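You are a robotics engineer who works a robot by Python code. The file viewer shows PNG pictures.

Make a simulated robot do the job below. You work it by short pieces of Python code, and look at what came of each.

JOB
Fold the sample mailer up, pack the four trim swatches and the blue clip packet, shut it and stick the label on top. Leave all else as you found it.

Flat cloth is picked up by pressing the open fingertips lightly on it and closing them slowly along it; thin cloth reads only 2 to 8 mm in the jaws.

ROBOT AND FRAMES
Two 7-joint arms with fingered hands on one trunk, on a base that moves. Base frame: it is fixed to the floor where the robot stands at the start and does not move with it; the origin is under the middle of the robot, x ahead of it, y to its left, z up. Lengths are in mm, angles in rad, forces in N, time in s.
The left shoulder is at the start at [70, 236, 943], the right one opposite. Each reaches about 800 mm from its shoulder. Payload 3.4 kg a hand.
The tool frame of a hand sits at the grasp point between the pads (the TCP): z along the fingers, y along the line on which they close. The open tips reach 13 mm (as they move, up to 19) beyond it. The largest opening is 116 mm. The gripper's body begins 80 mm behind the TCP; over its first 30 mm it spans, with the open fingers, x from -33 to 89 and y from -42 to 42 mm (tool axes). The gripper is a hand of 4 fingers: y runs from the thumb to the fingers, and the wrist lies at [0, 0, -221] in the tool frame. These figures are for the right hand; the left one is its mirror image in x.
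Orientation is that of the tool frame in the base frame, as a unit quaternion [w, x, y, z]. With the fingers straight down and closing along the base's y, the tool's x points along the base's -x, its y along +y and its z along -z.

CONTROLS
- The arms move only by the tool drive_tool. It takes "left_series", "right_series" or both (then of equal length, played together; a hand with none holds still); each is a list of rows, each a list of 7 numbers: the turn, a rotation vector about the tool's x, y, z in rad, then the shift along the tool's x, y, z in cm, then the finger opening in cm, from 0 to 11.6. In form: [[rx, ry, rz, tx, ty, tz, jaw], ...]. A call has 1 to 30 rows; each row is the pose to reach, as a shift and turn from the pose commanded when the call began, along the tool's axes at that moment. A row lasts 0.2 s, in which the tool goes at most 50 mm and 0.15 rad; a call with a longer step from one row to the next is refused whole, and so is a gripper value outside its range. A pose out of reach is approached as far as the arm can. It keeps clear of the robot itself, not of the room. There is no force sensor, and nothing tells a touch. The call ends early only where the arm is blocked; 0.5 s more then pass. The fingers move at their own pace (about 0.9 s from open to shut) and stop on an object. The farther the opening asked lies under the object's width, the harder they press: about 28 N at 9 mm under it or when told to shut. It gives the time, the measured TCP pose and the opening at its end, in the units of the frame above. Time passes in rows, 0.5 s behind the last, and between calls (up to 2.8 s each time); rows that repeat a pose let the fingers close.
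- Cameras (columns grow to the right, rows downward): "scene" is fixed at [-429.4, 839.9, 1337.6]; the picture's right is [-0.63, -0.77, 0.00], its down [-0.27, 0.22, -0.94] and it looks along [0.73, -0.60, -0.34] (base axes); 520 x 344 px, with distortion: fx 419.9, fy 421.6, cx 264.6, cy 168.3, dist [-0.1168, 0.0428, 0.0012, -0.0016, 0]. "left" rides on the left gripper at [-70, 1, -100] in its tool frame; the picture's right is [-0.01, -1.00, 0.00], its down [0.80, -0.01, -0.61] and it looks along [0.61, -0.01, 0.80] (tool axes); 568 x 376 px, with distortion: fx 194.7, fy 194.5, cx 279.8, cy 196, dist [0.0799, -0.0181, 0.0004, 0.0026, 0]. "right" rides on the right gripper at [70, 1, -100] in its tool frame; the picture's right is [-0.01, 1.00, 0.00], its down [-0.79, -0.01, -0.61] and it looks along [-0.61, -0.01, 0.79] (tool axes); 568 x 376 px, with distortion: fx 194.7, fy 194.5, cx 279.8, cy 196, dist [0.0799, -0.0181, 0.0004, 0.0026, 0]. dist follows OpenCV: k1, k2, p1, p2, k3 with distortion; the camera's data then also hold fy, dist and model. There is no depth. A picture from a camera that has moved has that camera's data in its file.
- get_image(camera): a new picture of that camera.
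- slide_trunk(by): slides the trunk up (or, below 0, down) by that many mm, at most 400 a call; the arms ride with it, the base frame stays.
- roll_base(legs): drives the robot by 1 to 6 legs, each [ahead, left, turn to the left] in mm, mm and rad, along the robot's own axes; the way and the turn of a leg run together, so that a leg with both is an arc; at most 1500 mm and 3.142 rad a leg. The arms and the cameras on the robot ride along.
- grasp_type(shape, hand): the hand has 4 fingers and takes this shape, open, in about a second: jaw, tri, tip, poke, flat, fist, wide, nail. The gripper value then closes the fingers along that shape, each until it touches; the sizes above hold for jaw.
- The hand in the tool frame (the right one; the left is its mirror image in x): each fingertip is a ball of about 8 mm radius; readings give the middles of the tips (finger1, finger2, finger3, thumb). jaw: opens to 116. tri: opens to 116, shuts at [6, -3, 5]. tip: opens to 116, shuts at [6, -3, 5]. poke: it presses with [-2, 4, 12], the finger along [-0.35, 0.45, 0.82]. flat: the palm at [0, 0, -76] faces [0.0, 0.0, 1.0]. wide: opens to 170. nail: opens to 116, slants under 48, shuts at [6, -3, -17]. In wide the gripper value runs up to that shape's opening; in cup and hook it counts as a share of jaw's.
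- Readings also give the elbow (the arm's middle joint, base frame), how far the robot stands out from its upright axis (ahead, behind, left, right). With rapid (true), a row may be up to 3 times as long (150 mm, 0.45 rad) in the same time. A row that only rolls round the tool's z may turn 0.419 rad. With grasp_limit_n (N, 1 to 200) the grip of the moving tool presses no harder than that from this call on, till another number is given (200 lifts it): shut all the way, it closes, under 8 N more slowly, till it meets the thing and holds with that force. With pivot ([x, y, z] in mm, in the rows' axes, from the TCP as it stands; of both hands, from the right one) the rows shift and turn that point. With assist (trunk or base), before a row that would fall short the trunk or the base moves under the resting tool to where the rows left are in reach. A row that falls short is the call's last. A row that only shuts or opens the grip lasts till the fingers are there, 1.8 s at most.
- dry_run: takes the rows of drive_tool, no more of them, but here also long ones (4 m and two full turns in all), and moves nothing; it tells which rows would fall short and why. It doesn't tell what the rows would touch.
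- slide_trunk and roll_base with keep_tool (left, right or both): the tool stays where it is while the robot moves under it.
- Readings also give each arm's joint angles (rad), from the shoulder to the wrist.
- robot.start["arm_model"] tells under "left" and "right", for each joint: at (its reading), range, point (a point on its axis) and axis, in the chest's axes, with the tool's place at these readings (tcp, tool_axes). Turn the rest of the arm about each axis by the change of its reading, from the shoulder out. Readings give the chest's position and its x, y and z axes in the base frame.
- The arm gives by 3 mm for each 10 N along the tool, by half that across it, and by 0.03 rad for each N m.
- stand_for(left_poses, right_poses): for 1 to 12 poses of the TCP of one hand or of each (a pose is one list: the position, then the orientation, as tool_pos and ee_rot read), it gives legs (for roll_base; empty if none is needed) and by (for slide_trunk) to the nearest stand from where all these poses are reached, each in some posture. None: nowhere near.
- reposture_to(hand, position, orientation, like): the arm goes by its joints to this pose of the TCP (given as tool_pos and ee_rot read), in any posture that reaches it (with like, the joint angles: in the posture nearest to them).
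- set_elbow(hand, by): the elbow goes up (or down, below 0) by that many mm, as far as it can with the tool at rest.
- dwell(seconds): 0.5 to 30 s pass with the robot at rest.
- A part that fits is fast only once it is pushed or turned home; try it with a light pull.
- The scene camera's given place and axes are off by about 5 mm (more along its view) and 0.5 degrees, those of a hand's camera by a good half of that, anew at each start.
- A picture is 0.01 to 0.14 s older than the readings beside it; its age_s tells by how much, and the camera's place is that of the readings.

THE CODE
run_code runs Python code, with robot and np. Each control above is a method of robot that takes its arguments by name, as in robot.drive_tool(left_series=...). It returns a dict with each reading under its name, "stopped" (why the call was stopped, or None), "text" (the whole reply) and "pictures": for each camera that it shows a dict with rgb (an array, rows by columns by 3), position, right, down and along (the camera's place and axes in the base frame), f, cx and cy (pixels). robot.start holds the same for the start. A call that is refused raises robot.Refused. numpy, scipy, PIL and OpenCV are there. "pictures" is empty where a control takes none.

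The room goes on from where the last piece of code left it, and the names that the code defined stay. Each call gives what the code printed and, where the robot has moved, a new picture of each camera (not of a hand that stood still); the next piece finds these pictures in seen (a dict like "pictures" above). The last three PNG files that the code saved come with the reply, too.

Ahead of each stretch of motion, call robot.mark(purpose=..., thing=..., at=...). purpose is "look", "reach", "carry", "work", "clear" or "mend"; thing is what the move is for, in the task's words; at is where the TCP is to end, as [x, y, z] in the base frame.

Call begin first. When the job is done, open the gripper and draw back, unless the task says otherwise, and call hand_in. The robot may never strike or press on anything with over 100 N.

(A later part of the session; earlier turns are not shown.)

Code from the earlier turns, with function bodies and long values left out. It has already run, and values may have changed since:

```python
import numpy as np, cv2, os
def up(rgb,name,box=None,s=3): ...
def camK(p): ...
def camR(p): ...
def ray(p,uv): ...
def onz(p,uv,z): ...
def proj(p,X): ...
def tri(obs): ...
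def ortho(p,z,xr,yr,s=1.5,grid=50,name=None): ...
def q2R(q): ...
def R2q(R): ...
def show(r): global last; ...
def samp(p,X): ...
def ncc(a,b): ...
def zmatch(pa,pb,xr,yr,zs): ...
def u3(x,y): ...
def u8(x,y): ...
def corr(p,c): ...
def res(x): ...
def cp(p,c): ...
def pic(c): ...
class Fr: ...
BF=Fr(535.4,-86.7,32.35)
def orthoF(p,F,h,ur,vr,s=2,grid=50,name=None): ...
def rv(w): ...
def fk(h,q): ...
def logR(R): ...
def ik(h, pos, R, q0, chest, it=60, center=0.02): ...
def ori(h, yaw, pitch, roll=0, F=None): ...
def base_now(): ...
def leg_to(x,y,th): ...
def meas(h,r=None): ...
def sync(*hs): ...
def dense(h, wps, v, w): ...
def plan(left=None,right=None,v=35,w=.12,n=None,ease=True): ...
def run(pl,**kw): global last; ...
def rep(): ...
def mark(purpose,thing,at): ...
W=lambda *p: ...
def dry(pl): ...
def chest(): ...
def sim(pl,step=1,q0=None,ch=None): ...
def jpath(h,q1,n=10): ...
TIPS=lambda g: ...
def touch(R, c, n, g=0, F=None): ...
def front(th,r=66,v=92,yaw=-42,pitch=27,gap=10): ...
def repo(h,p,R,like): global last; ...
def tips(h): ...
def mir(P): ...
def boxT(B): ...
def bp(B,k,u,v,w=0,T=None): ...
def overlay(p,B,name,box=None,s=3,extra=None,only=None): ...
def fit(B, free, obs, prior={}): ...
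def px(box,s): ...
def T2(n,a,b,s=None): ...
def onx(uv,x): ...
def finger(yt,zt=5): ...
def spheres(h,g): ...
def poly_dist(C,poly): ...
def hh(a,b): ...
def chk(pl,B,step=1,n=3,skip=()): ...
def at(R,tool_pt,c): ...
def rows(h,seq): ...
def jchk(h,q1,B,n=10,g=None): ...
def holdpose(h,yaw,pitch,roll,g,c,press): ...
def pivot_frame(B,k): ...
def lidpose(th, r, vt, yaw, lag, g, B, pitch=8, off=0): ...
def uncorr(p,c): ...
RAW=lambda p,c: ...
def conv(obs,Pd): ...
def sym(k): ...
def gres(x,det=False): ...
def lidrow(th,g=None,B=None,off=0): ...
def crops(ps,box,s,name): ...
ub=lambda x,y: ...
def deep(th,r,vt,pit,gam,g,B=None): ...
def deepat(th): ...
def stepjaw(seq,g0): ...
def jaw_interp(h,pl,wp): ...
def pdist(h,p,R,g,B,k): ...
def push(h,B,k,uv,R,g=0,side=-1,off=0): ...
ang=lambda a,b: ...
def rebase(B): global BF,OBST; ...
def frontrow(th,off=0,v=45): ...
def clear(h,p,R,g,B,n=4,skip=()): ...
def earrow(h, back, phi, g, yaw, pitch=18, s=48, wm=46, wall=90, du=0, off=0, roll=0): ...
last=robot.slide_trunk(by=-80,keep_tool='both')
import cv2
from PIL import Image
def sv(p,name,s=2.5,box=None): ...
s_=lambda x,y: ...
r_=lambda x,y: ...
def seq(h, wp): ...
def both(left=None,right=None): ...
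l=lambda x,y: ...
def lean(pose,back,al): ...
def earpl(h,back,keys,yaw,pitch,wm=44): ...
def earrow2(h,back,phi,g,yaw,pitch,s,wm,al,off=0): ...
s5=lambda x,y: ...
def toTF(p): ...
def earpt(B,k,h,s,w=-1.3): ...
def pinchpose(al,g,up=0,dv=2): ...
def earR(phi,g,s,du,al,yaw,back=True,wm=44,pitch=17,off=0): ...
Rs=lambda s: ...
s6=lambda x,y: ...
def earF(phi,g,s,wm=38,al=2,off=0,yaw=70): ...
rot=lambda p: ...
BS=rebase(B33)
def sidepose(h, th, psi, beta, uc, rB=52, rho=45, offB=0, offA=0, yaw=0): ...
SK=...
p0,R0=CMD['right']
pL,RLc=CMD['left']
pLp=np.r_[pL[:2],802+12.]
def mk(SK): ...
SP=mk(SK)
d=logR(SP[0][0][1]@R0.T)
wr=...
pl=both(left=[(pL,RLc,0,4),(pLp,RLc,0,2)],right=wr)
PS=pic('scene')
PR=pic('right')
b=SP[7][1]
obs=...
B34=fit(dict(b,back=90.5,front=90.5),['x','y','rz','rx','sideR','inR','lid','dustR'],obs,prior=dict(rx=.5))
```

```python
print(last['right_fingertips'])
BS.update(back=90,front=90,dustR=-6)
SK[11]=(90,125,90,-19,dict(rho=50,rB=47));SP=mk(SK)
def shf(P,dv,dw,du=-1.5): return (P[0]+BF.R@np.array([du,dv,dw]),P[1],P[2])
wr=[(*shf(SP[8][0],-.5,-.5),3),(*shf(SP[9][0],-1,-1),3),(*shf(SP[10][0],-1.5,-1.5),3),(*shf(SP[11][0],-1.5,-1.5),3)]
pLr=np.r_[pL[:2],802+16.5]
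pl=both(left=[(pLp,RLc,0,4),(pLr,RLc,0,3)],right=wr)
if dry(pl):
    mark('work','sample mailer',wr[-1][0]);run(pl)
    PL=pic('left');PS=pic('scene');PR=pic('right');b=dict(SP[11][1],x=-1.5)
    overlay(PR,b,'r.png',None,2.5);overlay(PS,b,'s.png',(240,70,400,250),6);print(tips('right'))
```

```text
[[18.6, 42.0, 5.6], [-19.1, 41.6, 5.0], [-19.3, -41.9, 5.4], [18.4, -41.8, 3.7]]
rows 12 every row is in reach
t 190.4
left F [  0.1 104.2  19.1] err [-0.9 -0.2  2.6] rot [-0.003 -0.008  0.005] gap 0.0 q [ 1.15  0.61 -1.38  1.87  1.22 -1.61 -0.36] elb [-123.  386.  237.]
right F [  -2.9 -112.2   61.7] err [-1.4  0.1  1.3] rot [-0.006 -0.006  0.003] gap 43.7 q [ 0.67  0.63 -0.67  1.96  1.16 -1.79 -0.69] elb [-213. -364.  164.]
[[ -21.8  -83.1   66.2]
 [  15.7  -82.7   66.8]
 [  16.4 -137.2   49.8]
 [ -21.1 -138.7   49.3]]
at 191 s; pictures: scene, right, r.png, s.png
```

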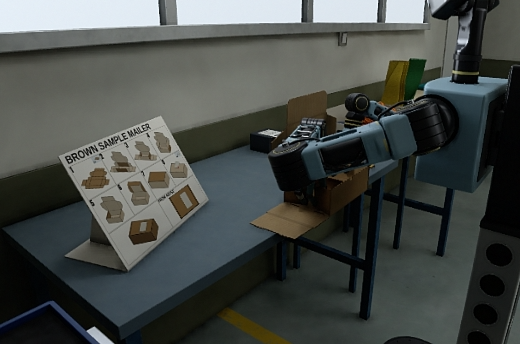

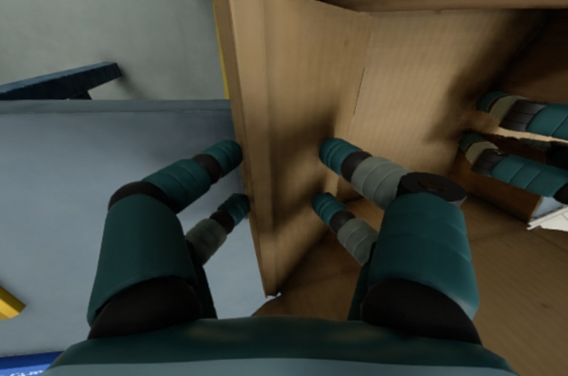

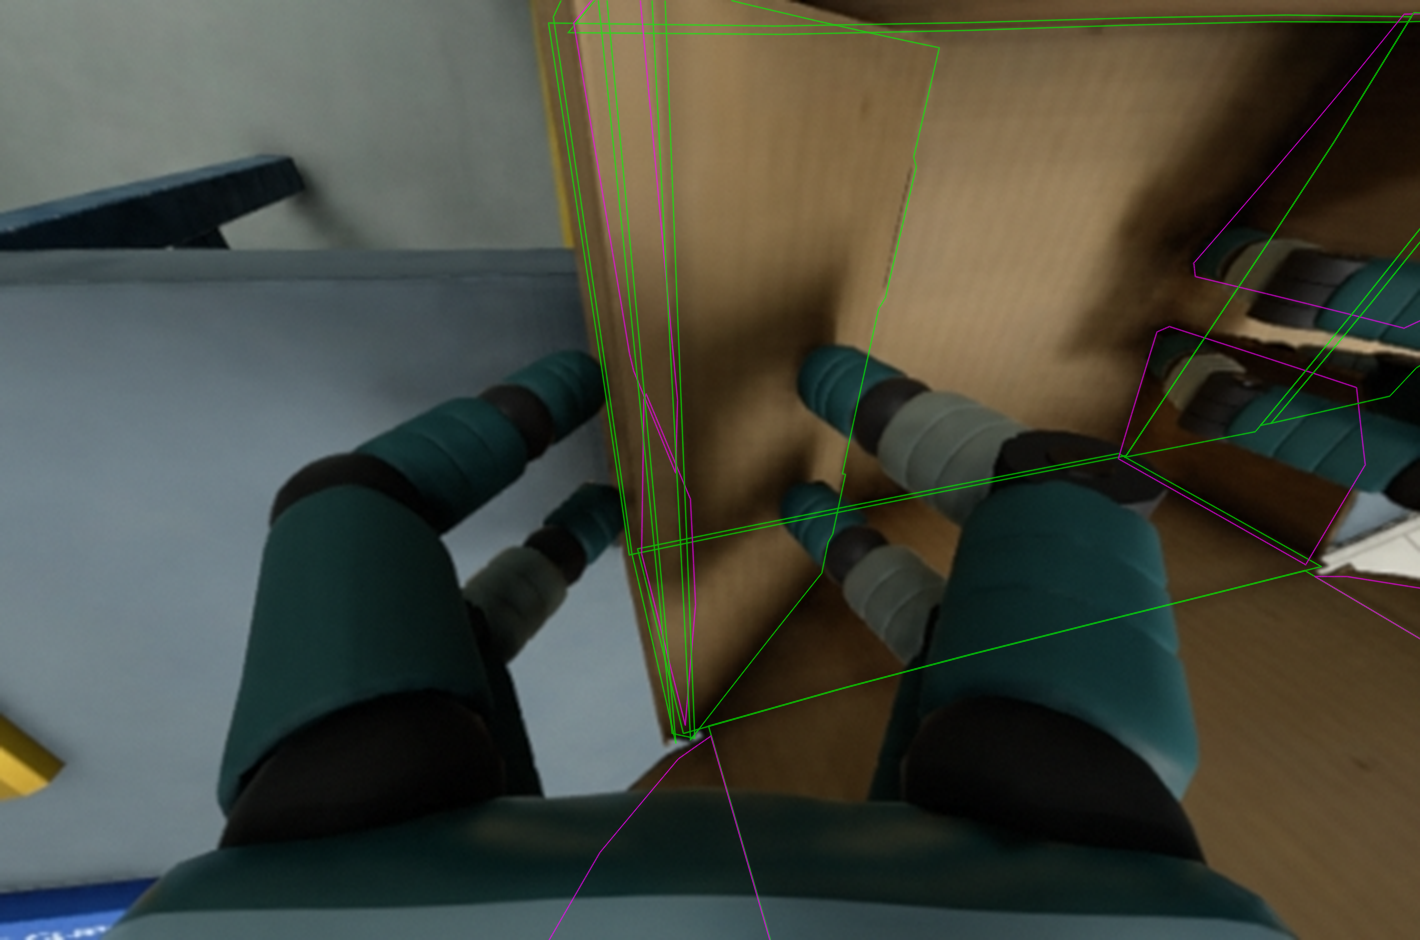

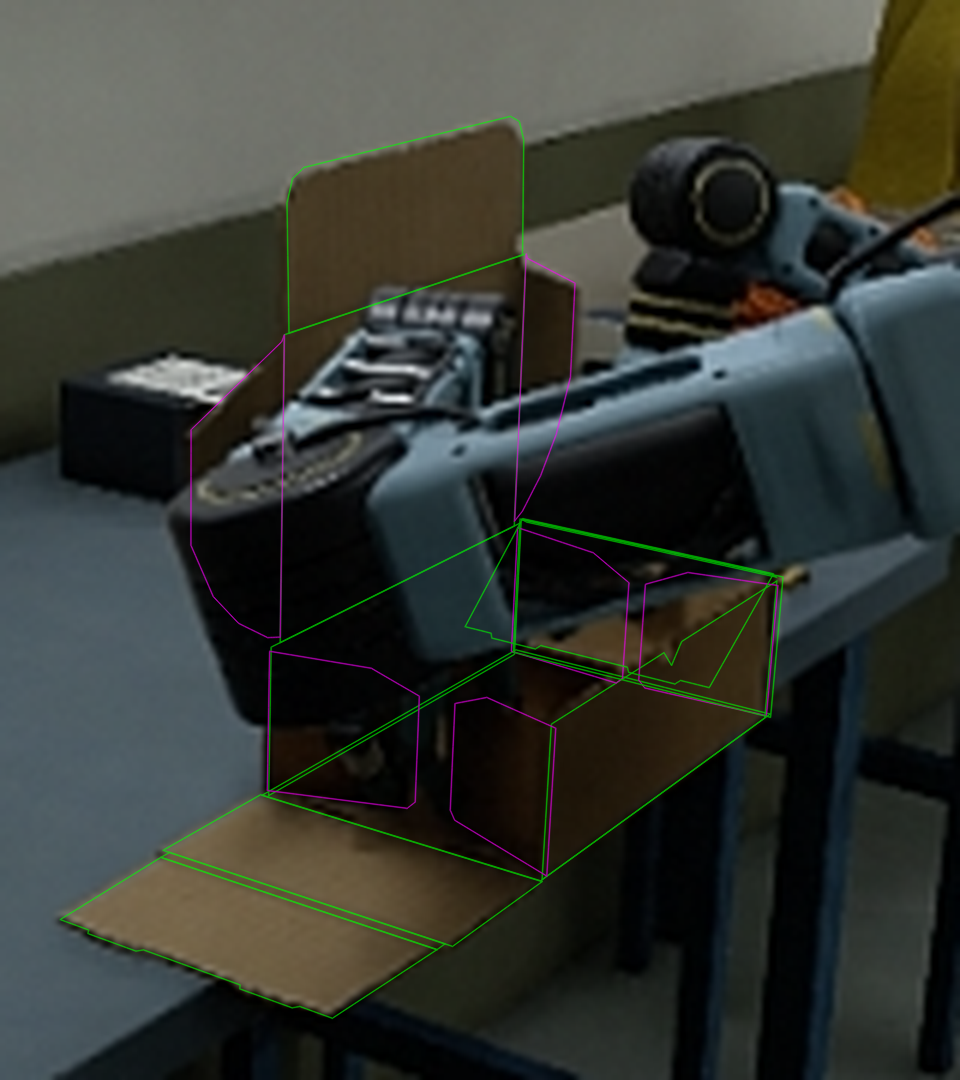

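```python
RV=ori('right',0,90,180)
pF=W(-1.5,-128,41)
wr=[(*shf(SP[12][0],-1.5,-1.5),2),(*shf(SP[13][0],-1,-1.5),2),(pF,RV,8,2),(pF,RV,0,2)]
pl=both(right=wr)
if dry(pl):
    mark('work','sample mailer',pF);run(pl)
    PL=pic('left');PS=pic('scene');PR=pic('right');b=dict(SP[14][1],x=-1.5)
    overlay(PR,b,'r.png',None,2.5);sv(PR,'r2.png',5,(200,0,400,320));print(tips('right'))
```

```text
rows 8 every row is in reach
t 193.2
left F [ -0.2 104.   19.2] err [-1.2 -0.5  2.7] rot [-0.003 -0.008  0.005] gap 0.0 q [ 1.15  0.61 -1.38  1.87  1.22 -1.61 -0.36] elb [-122.  384.  237.]
right F [  -2.3 -128.7   41.3] err [-0.8 -0.7  0.3] rot [ 0.001 -0.006  0.   ] gap 15.4 q [ 0.92  0.67 -1.04  1.92  1.12 -1.81 -0.55] elb [-181. -369.  204.]
[[ -21.5 -119.3   40. ]
 [  16.3 -118.2   39.5]
 [  17.2 -138.9   39.4]
 [ -20.6 -138.4   39.2]]
at 193 s; pictures: scene, right, r.png, r2.png
```

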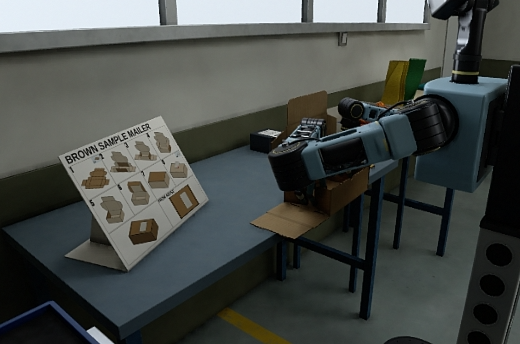

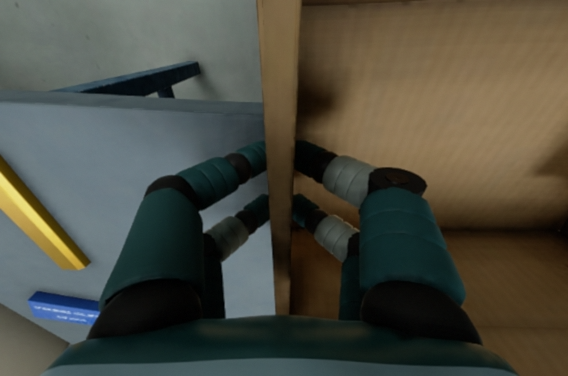

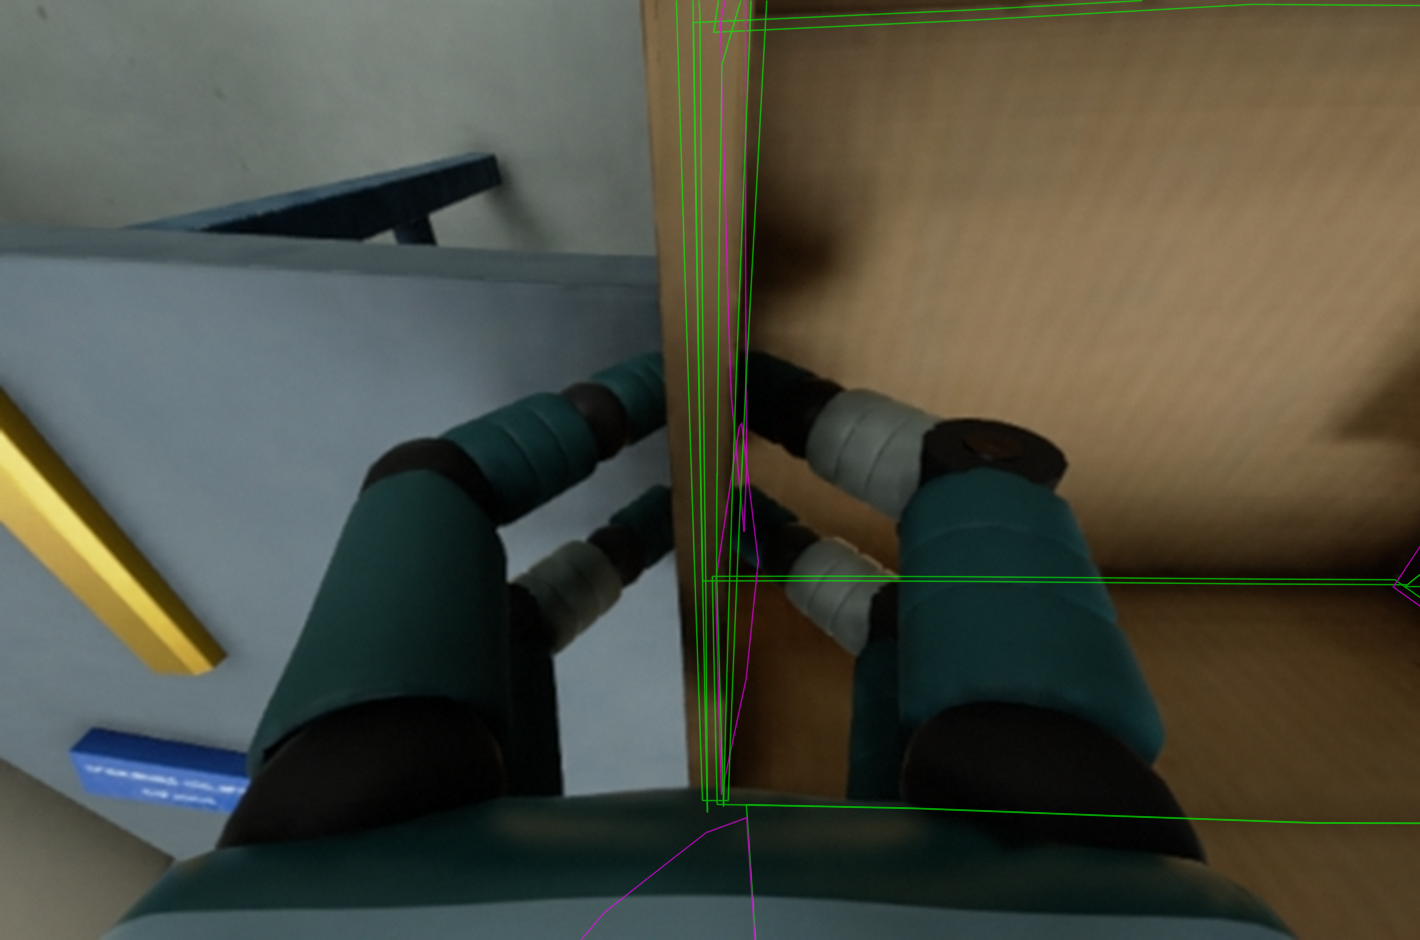

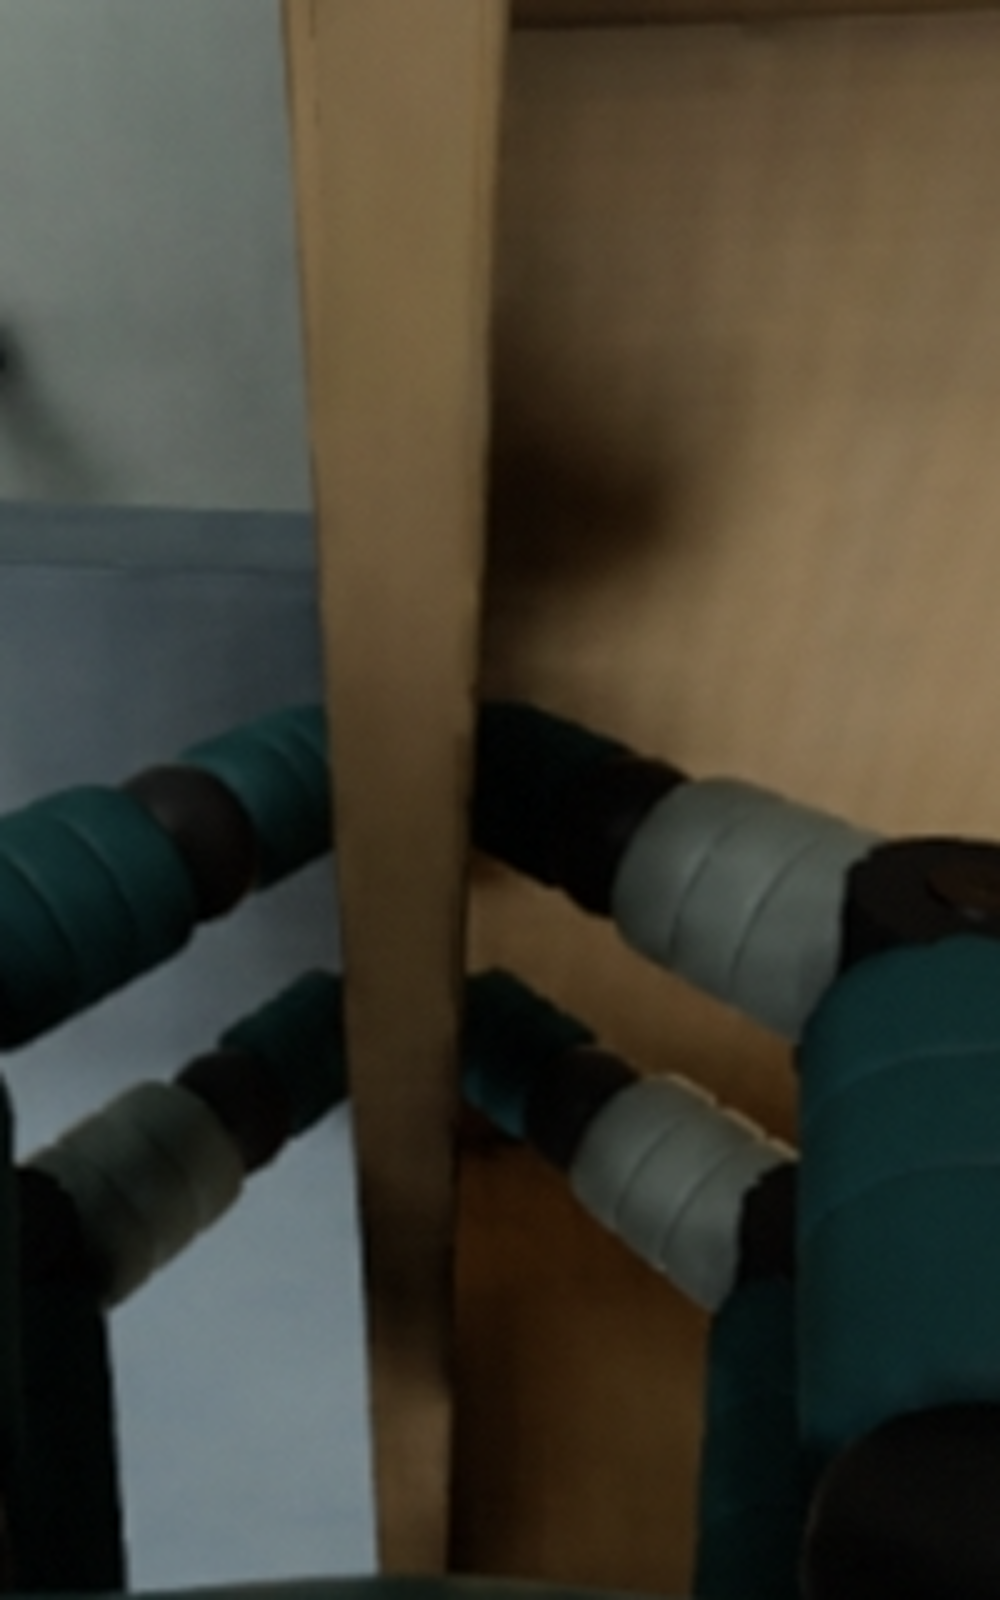

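```python
pl=both(right=[(W(-1.5,-128,31),RV,0,3),(W(-1.5,-128,31),RV,0,1)])
mark('work','sample mailer',pl['right'][-1][0]);r=run(pl);print(tips('right'));print([l for l in r['text'].split('\n') if 'click' in l.lower() or 'sound' in l.lower() or 'heard' in l.lower()], list(r.keys()))
pl=both(right=[(W(-1.5,-128,38),RV,0,1),(W(-1.5,-117,40),RV,44,2)])
r=run(pl);PR=pic('right');PS=pic('scene');overlay(PR,b,'r.png',None,2.5);sv(PR,'r2.png',5,(200,0,400,320));print(tips('right'))
```

```text
t 194.2
left F [  0.3 104.4  19. ] err [-0.7 -0.1  2.5] rot [-0.005 -0.009  0.005] gap 0.0 q [ 1.15  0.61 -1.38  1.86  1.22 -1.61 -0.36] elb [-122.  382.  236.]
right F [  -1.2 -129.1   39.2] err [ 0.3 -1.1  8.2] rot [-0.001 -0.01  -0.   ] gap 16.3 q [ 0.92  0.66 -1.04  1.92  1.11 -1.8  -0.55] elb [-178. -367.  202.]
[[ -20.3 -120.8   37.8]
 [  17.5 -120.3   37.6]
 [  18.4 -137.8   37. ]
 [ -19.3 -139.    38.1]]
[] ['stopped', 'text', 'time_s', 'left_tool_pos', 'left_ee_rot', 'left_finger_gap', 'left_shape', 'left_fingertips', 'left_joint angles', 'left_elbow', 'right_tool_pos', 'right_ee_rot', 'right_finger_gap', 'right_shape', 'right_fingertips', 'right_joint angles', 'right_elbow', "right joints allow a turn about the tool's z of", 'trunk travel left (down, up)', 'robot x, y, heading', 'stands out', 'chest position', 'chest axes', 'pictures']
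t 196.3
left F [  0.5 104.5  18.9] err [-0.4  0.1  2.4] rot [-0.005 -0.007  0.005] gap 0.0 q [ 1.15  0.61 -1.38  1.87  1.22 -1.61 -0.36] elb [-125.  385.  237.]
right F [  -2.  -118.5   39.7] err [-0.5 -1.5 -0.3] rot [-0.    -0.004  0.004] gap 45.3 q [ 0.93  0.64 -1.05  1.91  1.11 -1.82 -0.53] elb [-175. -361.  200.]
[[ -21.2  -86.8   34.4]
 [  16.5  -88.5   34.5]
 [  16.8 -148.    35.6]
 [ -19.5 -149.    35.4]]
at 197 s; pictures: scene, right, r.png, r2.png
```

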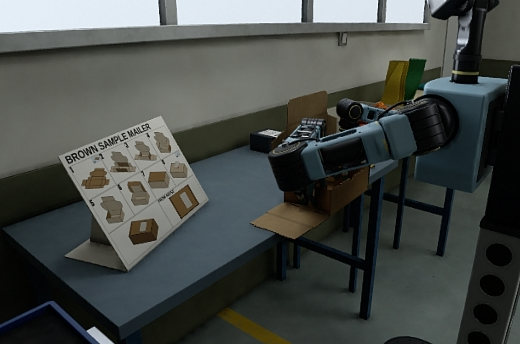

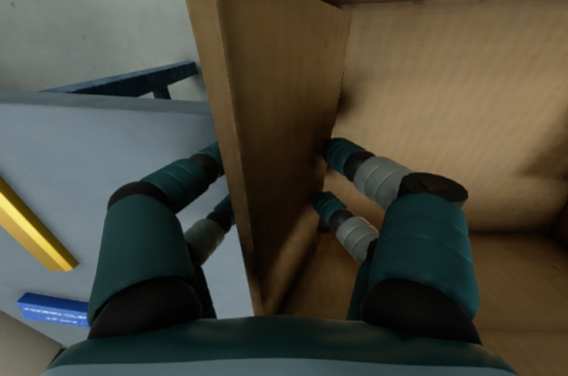

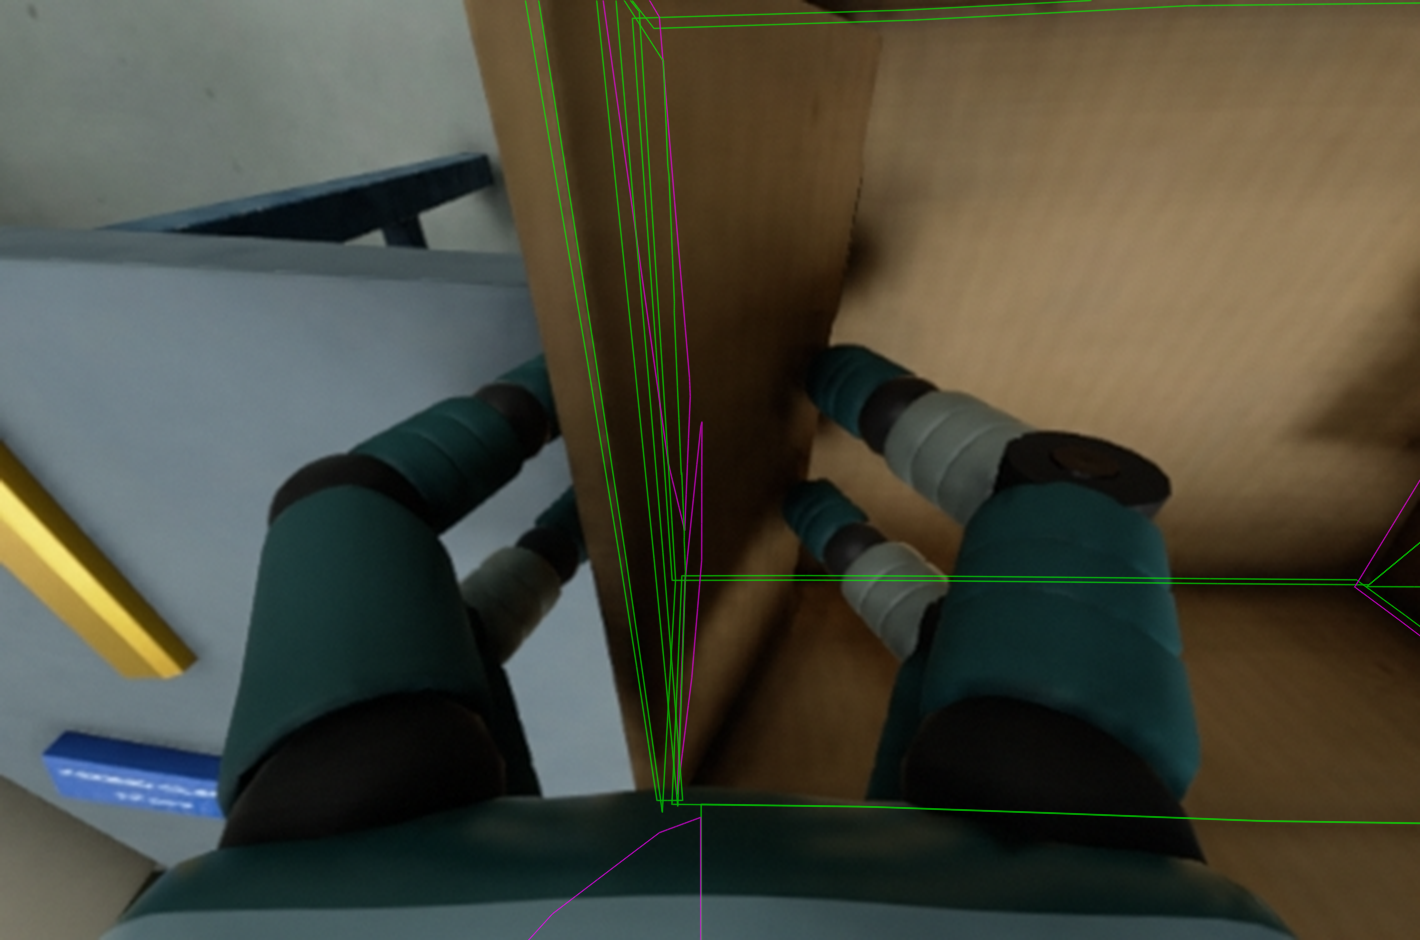

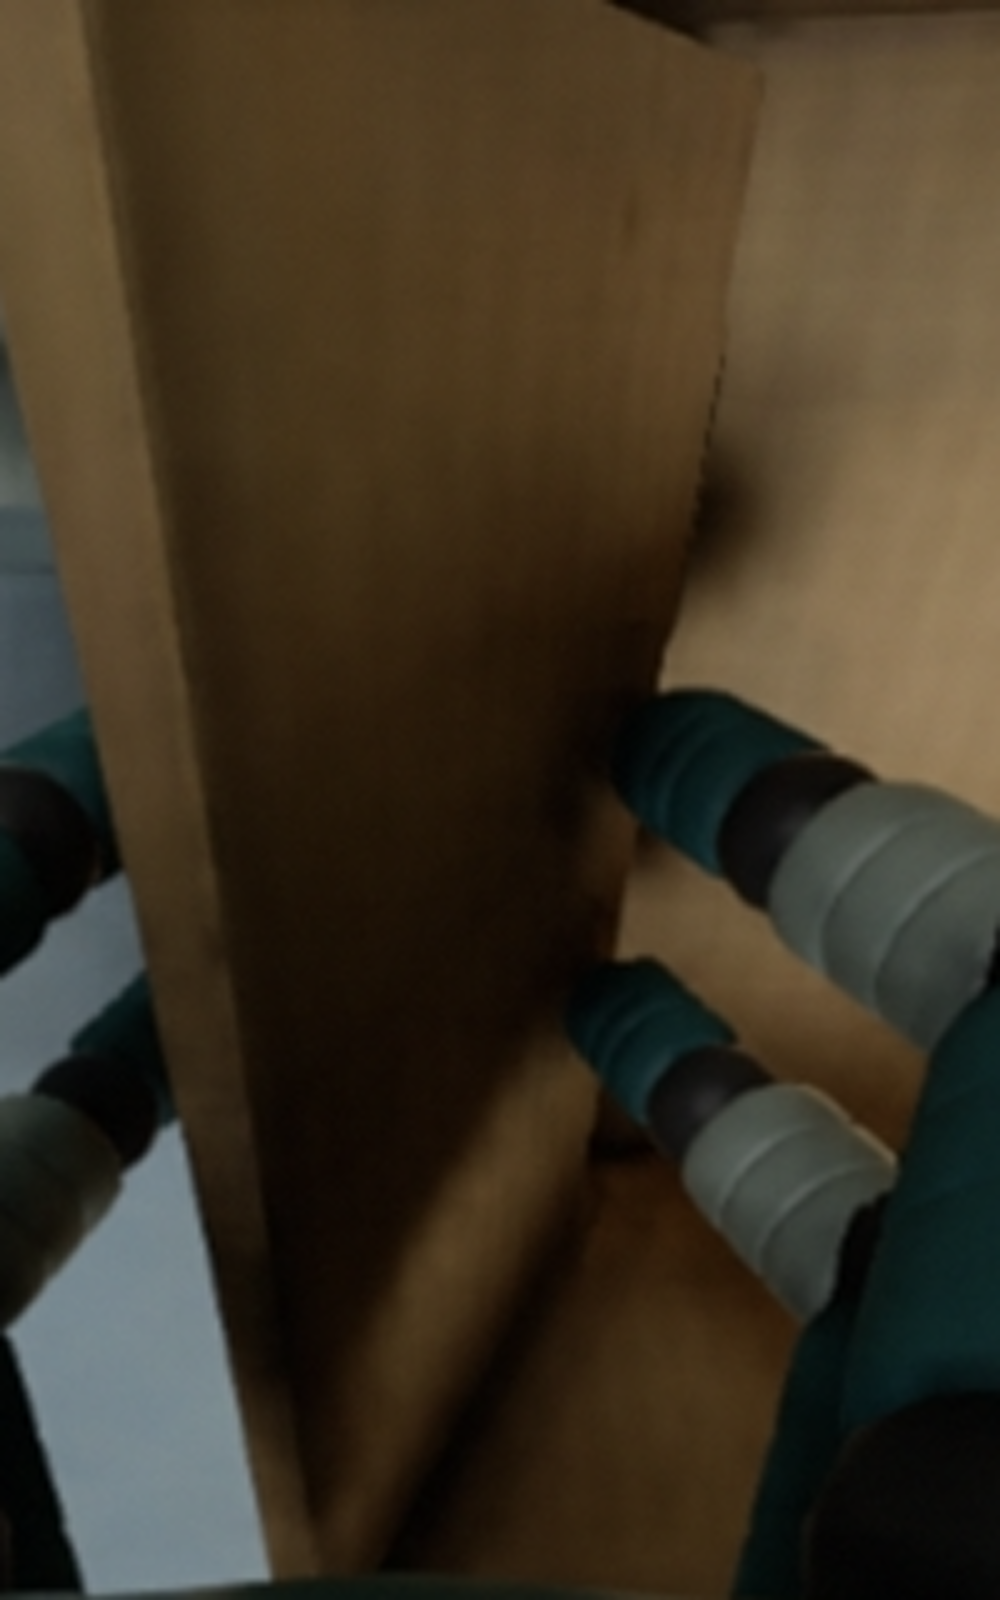

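```python
PRo=PR
g=cv2.resize(PR['rgb'],None,fx=6,fy=6,interpolation=cv2.INTER_CUBIC).astype(float)
g=np.clip((g/255)**.6*300,0,255).astype(np.uint8)
Image.fromarray(g[0:1100,1050:2300]).save('a.png');Image.fromarray(g[1000:1950,1250:2300]).save('b.png')
Image.fromarray(np.clip((cv2.resize(PL['rgb'],None,fx=2.5,fy=2.5,interpolation=cv2.INTER_CUBIC)/255)**.6*300,0,255).astype(np.uint8)).save('c.png');print(last['text'])
```

```text
time_s: 196.3
left_tool_pos: [378.6, 7.1, 820.9]
left_ee_rot: [0.002, 0.996, 0.092, 0.004]
left_finger_gap: 0.0
left_shape: jaw
left_fingertips: [[-19.0, 11.9, 4.0], [18.6, 4.7, 3.4], [18.8, -8.3, 4.5], [-16.8, -0.5, 3.1]]
left_joint angles: [1.15, 0.611, -1.377, 1.869, 1.222, -1.611, -0.361]
left_elbow: [193.2, 251.5, 1039.0]
right_tool_pos: [426.6, -210.7, 841.7]
right_ee_rot: [0.002, -0.116, 0.993, 0.0]
right_finger_gap: 45.3
right_shape: jaw
right_fingertips: [[19.0, 31.8, 5.2], [-18.6, 29.9, 5.3], [-18.7, -29.6, 4.2], [17.6, -30.4, 4.2]]
right_joint angles: [0.927, 0.635, -1.049, 1.911, 1.11, -1.817, -0.531]
right_elbow: [312.7, -486.0, 1002.0]
right joints allow a turn about the tool's z of: [3.665, -2.443]
trunk travel left (down, up): [-639.0, 301.0]
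robot x, y, heading: [-23.6, -164.4, 0.189]
stands out: [479.0, 263.0, 434.0, 450.0]
chest position: [-19.6, -166.7, 1131.7]
chest axes: [[0.9817, 0.1903, -0.0024], [-0.1903, 0.9817, -0.0001], [0.0023, 0.0006, 1.0]]
at 197 s; pictures: a.png, b.png, c.png
```

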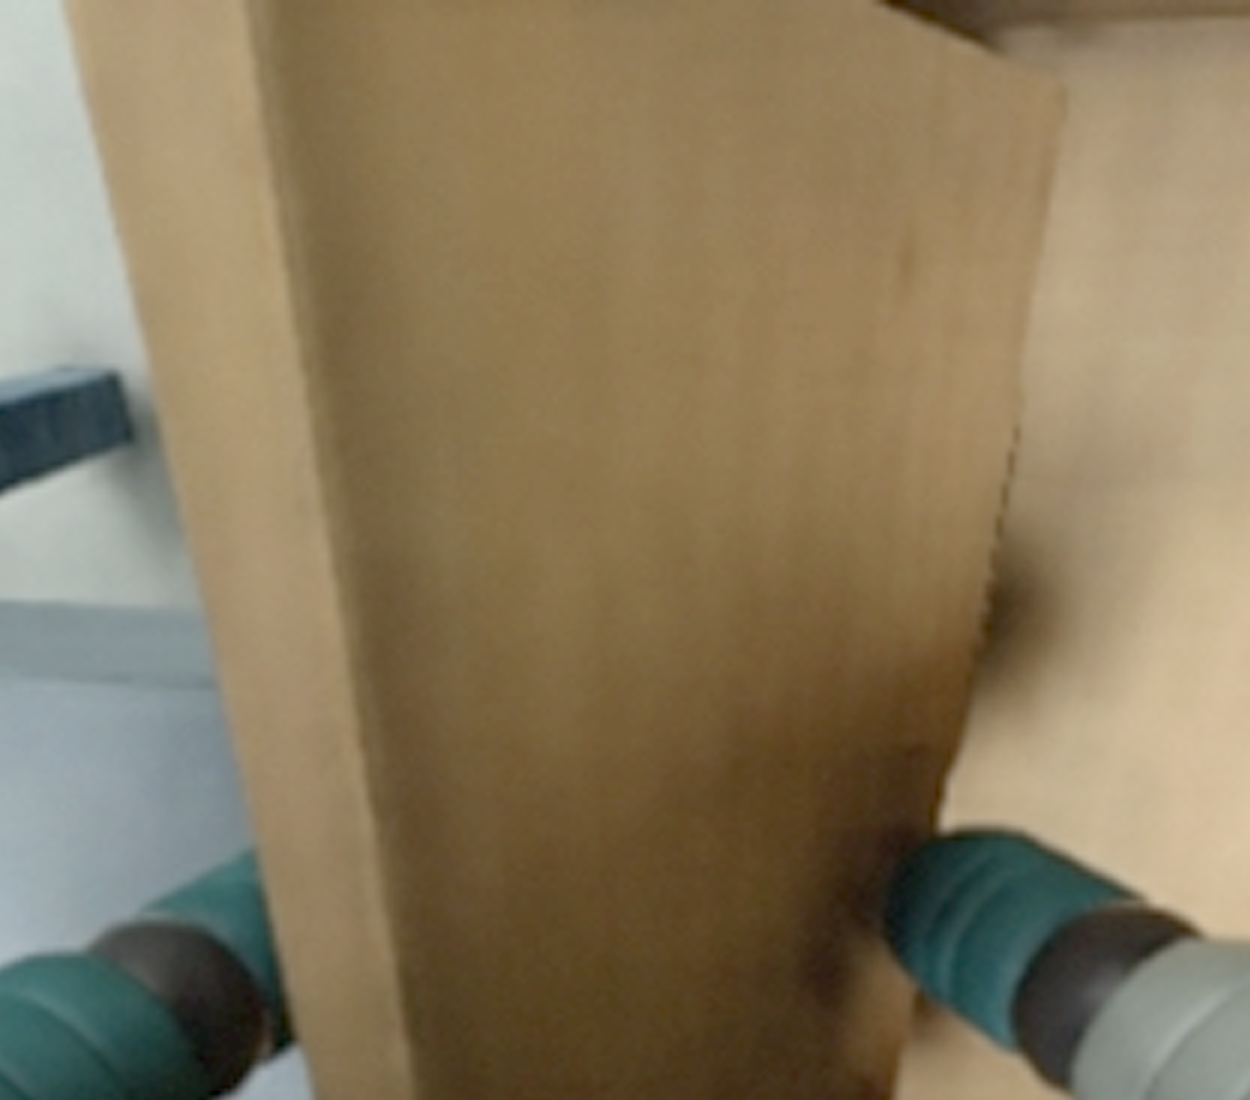

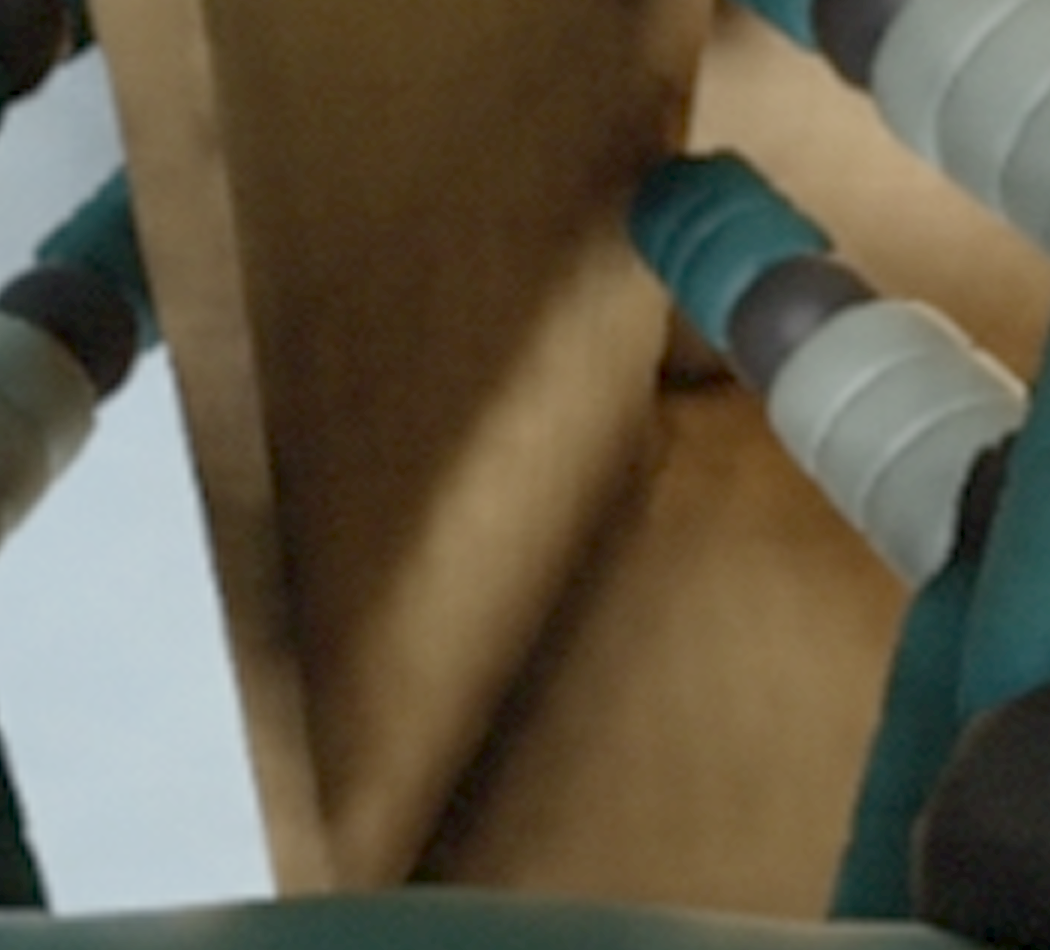

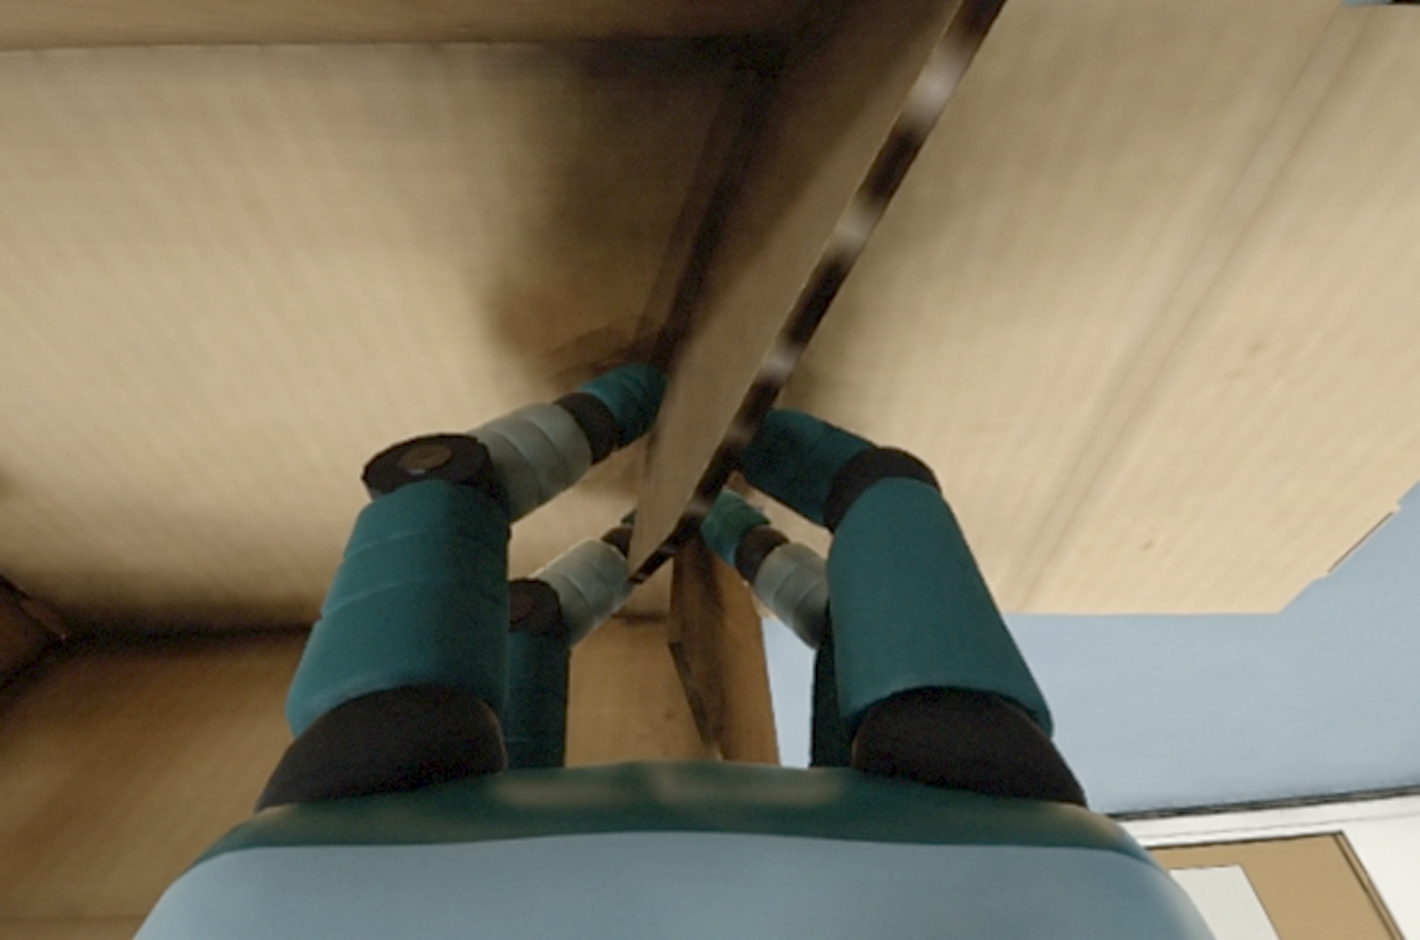

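```python
def gam(p,box,s,name,g=.6):
    a=cv2.resize(np.ascontiguousarray(p['rgb'][box[1]:box[3],box[0]:box[2]]),None,fx=s,fy=s,interpolation=cv2.INTER_CUBIC).astype(float)
    a=np.clip((a/255)**g*290,0,255).astype(np.uint8)
    if name: Image.fromarray(a).save(name)
    return a
pl=both(right=[(W(-1.5,-121,46),RV,30,1),(W(-1.5,-127,39),RV,0,2),(W(-1.5,-127,35),RV,0,2)])
mark('mend','sample mailer',W(-1.5,-127,35));run(pl,grasp_limit_n=200);print(tips('right'))
PRa=pic('right');PLa=pic('left')
pl=both(right=[(W(-1.5,-127,19),RV,0,4),(W(-1.5,-127,19),RV,0,1)]);r=run(pl);print(tips('right'),r['stopped'])
PRb=pic('right');PLb=pic('left')
Image.fromarray(np.concatenate([gam(p,(235,0,335,320),4,None) for p in(PRa,PRb)],1)).save('a.png')
Image.fromarray(np.concatenate([gam(p,(0,200,80,300),8,None) for p in(PLa,PLb)],1)).save('b.png')
```

```text
t 198.2
left F [  0.6 104.2  18.9] err [-0.4 -0.3  2.4] rot [-0.003 -0.008  0.005] gap 0.0 q [ 1.15  0.61 -1.38  1.87  1.22 -1.61 -0.36] elb [-124.  386.  239.]
right F [  -1.3 -129.4   34.9] err [ 0.2 -2.4 -0.1] rot [-0.    -0.004  0.002] gap 19.3 q [ 0.93  0.68 -1.07  1.92  1.12 -1.78 -0.55] elb [-181. -370.  209.]
[[ -20.5  -99.7   29.4]
 [  17.3  -99.5   29.7]
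 [  17.7 -141.5   29.8]
 [ -19.2 -141.    29.7]]
t 199.6
left F [ -1.  106.4  17.2] err [-2.   1.9  0.7] rot [-0.001 -0.01   0.005] gap 0.0 q [ 1.15  0.61 -1.38  1.86  1.22 -1.61 -0.37] elb [-124.  386.  239.]
right F [  -2.2 -129.4   29.6] err [-0.7 -2.4 10.6] rot [ 0.003 -0.01  -0.002] gap 15.1 q [ 0.92  0.68 -1.08  1.9   1.11 -1.76 -0.56] elb [-184. -374.  206.]
[[ -20.6 -115.1   28.5]
 [  16.8 -114.7   28.9]
 [  16.6 -133.7   28.6]
 [ -20.  -133.9   28.4]] None
at 200 s; pictures: scene, right, a.png, b.png
```

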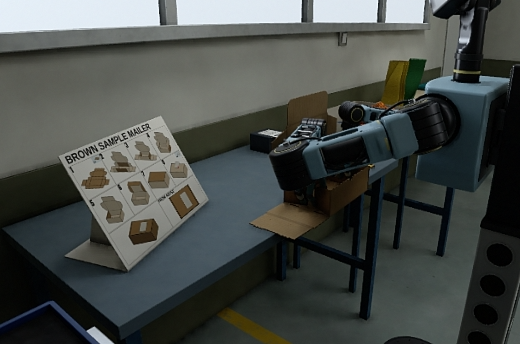

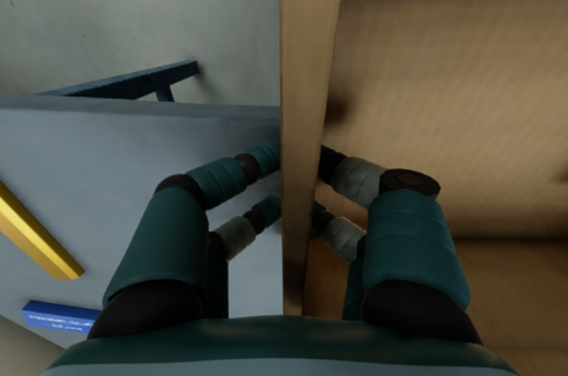

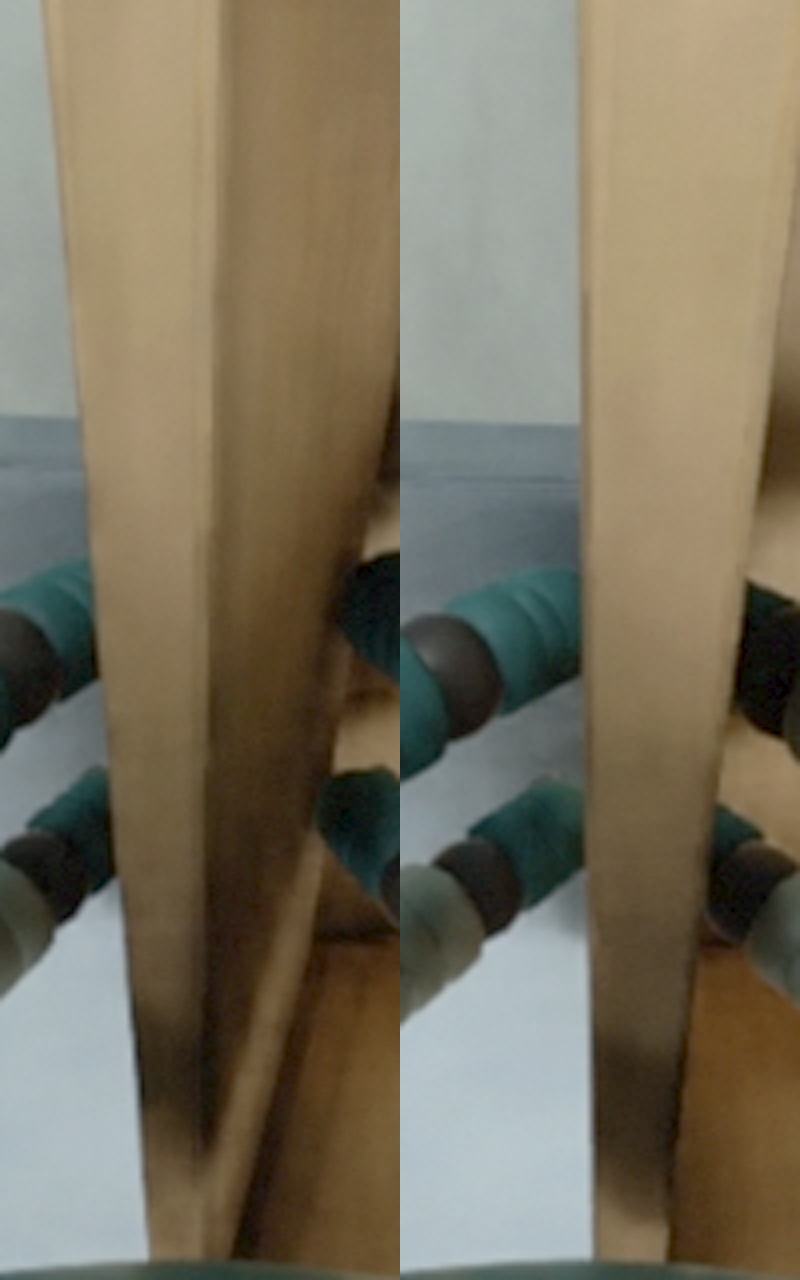

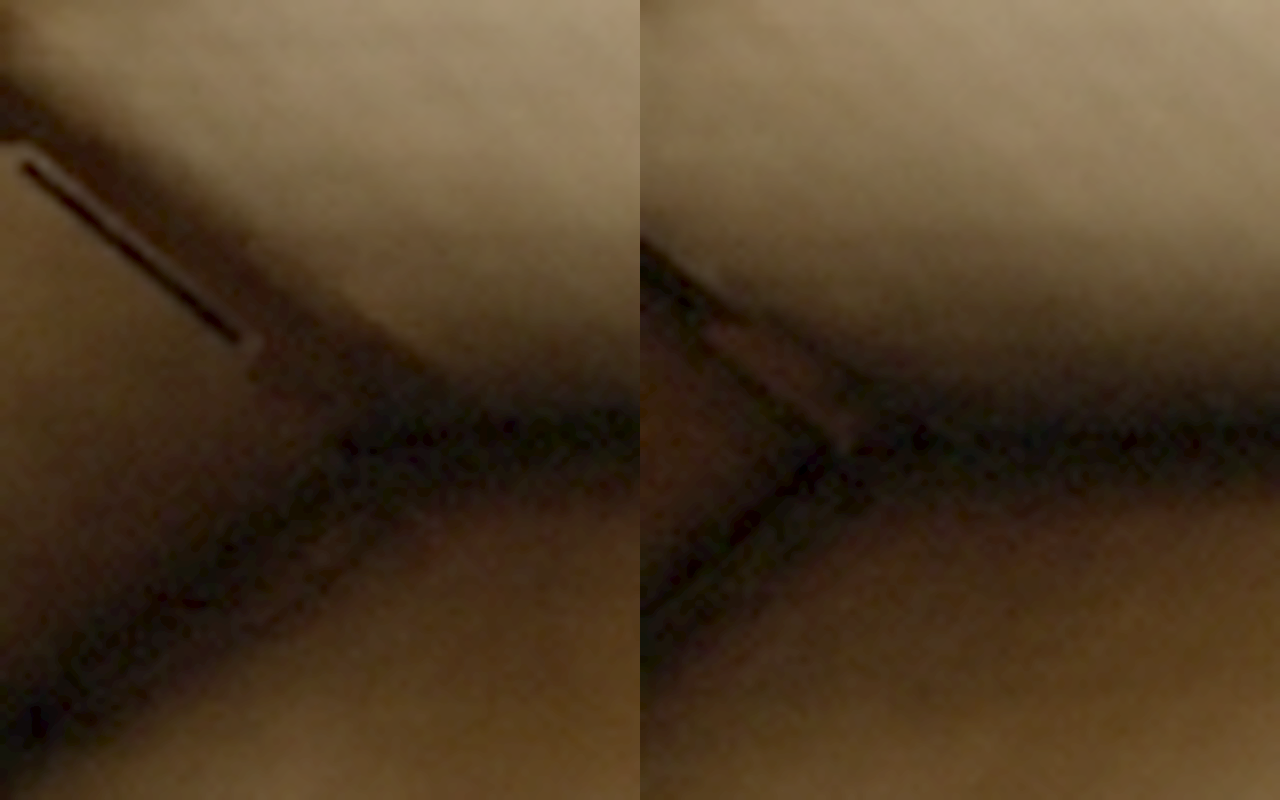

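```python
def avg(c,n=8):
    ps=[pic(c) for i in range(n)];p=dict(ps[-1]);p['rgb']=np.mean([q['rgb'].astype(float) for q in ps],0);return p
A=avg('left',10)
def con(p,box,s,name,lo=None,hi=None):
    a=cv2.resize(np.ascontiguousarray(p['rgb'][box[1]:box[3],box[0]:box[2]]).astype(np.float32),None,fx=s,fy=s,interpolation=cv2.INTER_CUBIC)
    a=np.log(np.clip(a,0,255)+4);g=a.mean(2);lo_,hi_=np.percentile(g,[.5,99.5]);a=np.clip((a-lo_)/(hi_-lo_)*235,0,255).astype(np.uint8)
    if name: Image.fromarray(a).save(name)
    return a
con(A,(0,215,50,285),16,'a.png')
b=dict(BS,x=-1.5,y=3,sideR=90,topR=90,inR=90);T=boxT(b)
for k in[('inR',76,-302,-2.6),('inR',59,-302,-2.6),('inR',57,-305,-2.6),('base',60,-122,0),('base',80.7,-122,0)]:
    print(k,((proj(A,BF.w(bp(b,*k,T=T)))[0]-[0,215]+.5)*16).round())
print('t',last['time_s'])
```

```text
('inR', 76, -302, -2.6) [505. 576.]
('inR', 59, -302, -2.6) [251. 378.]
('inR', 57, -305, -2.6) [279. 310.]
('base', 60, -122, 0) [294. 380.]
('base', 80.7, -122, 0) [595. 616.]
t 199.6
at 200 s; pictures: a.png
```

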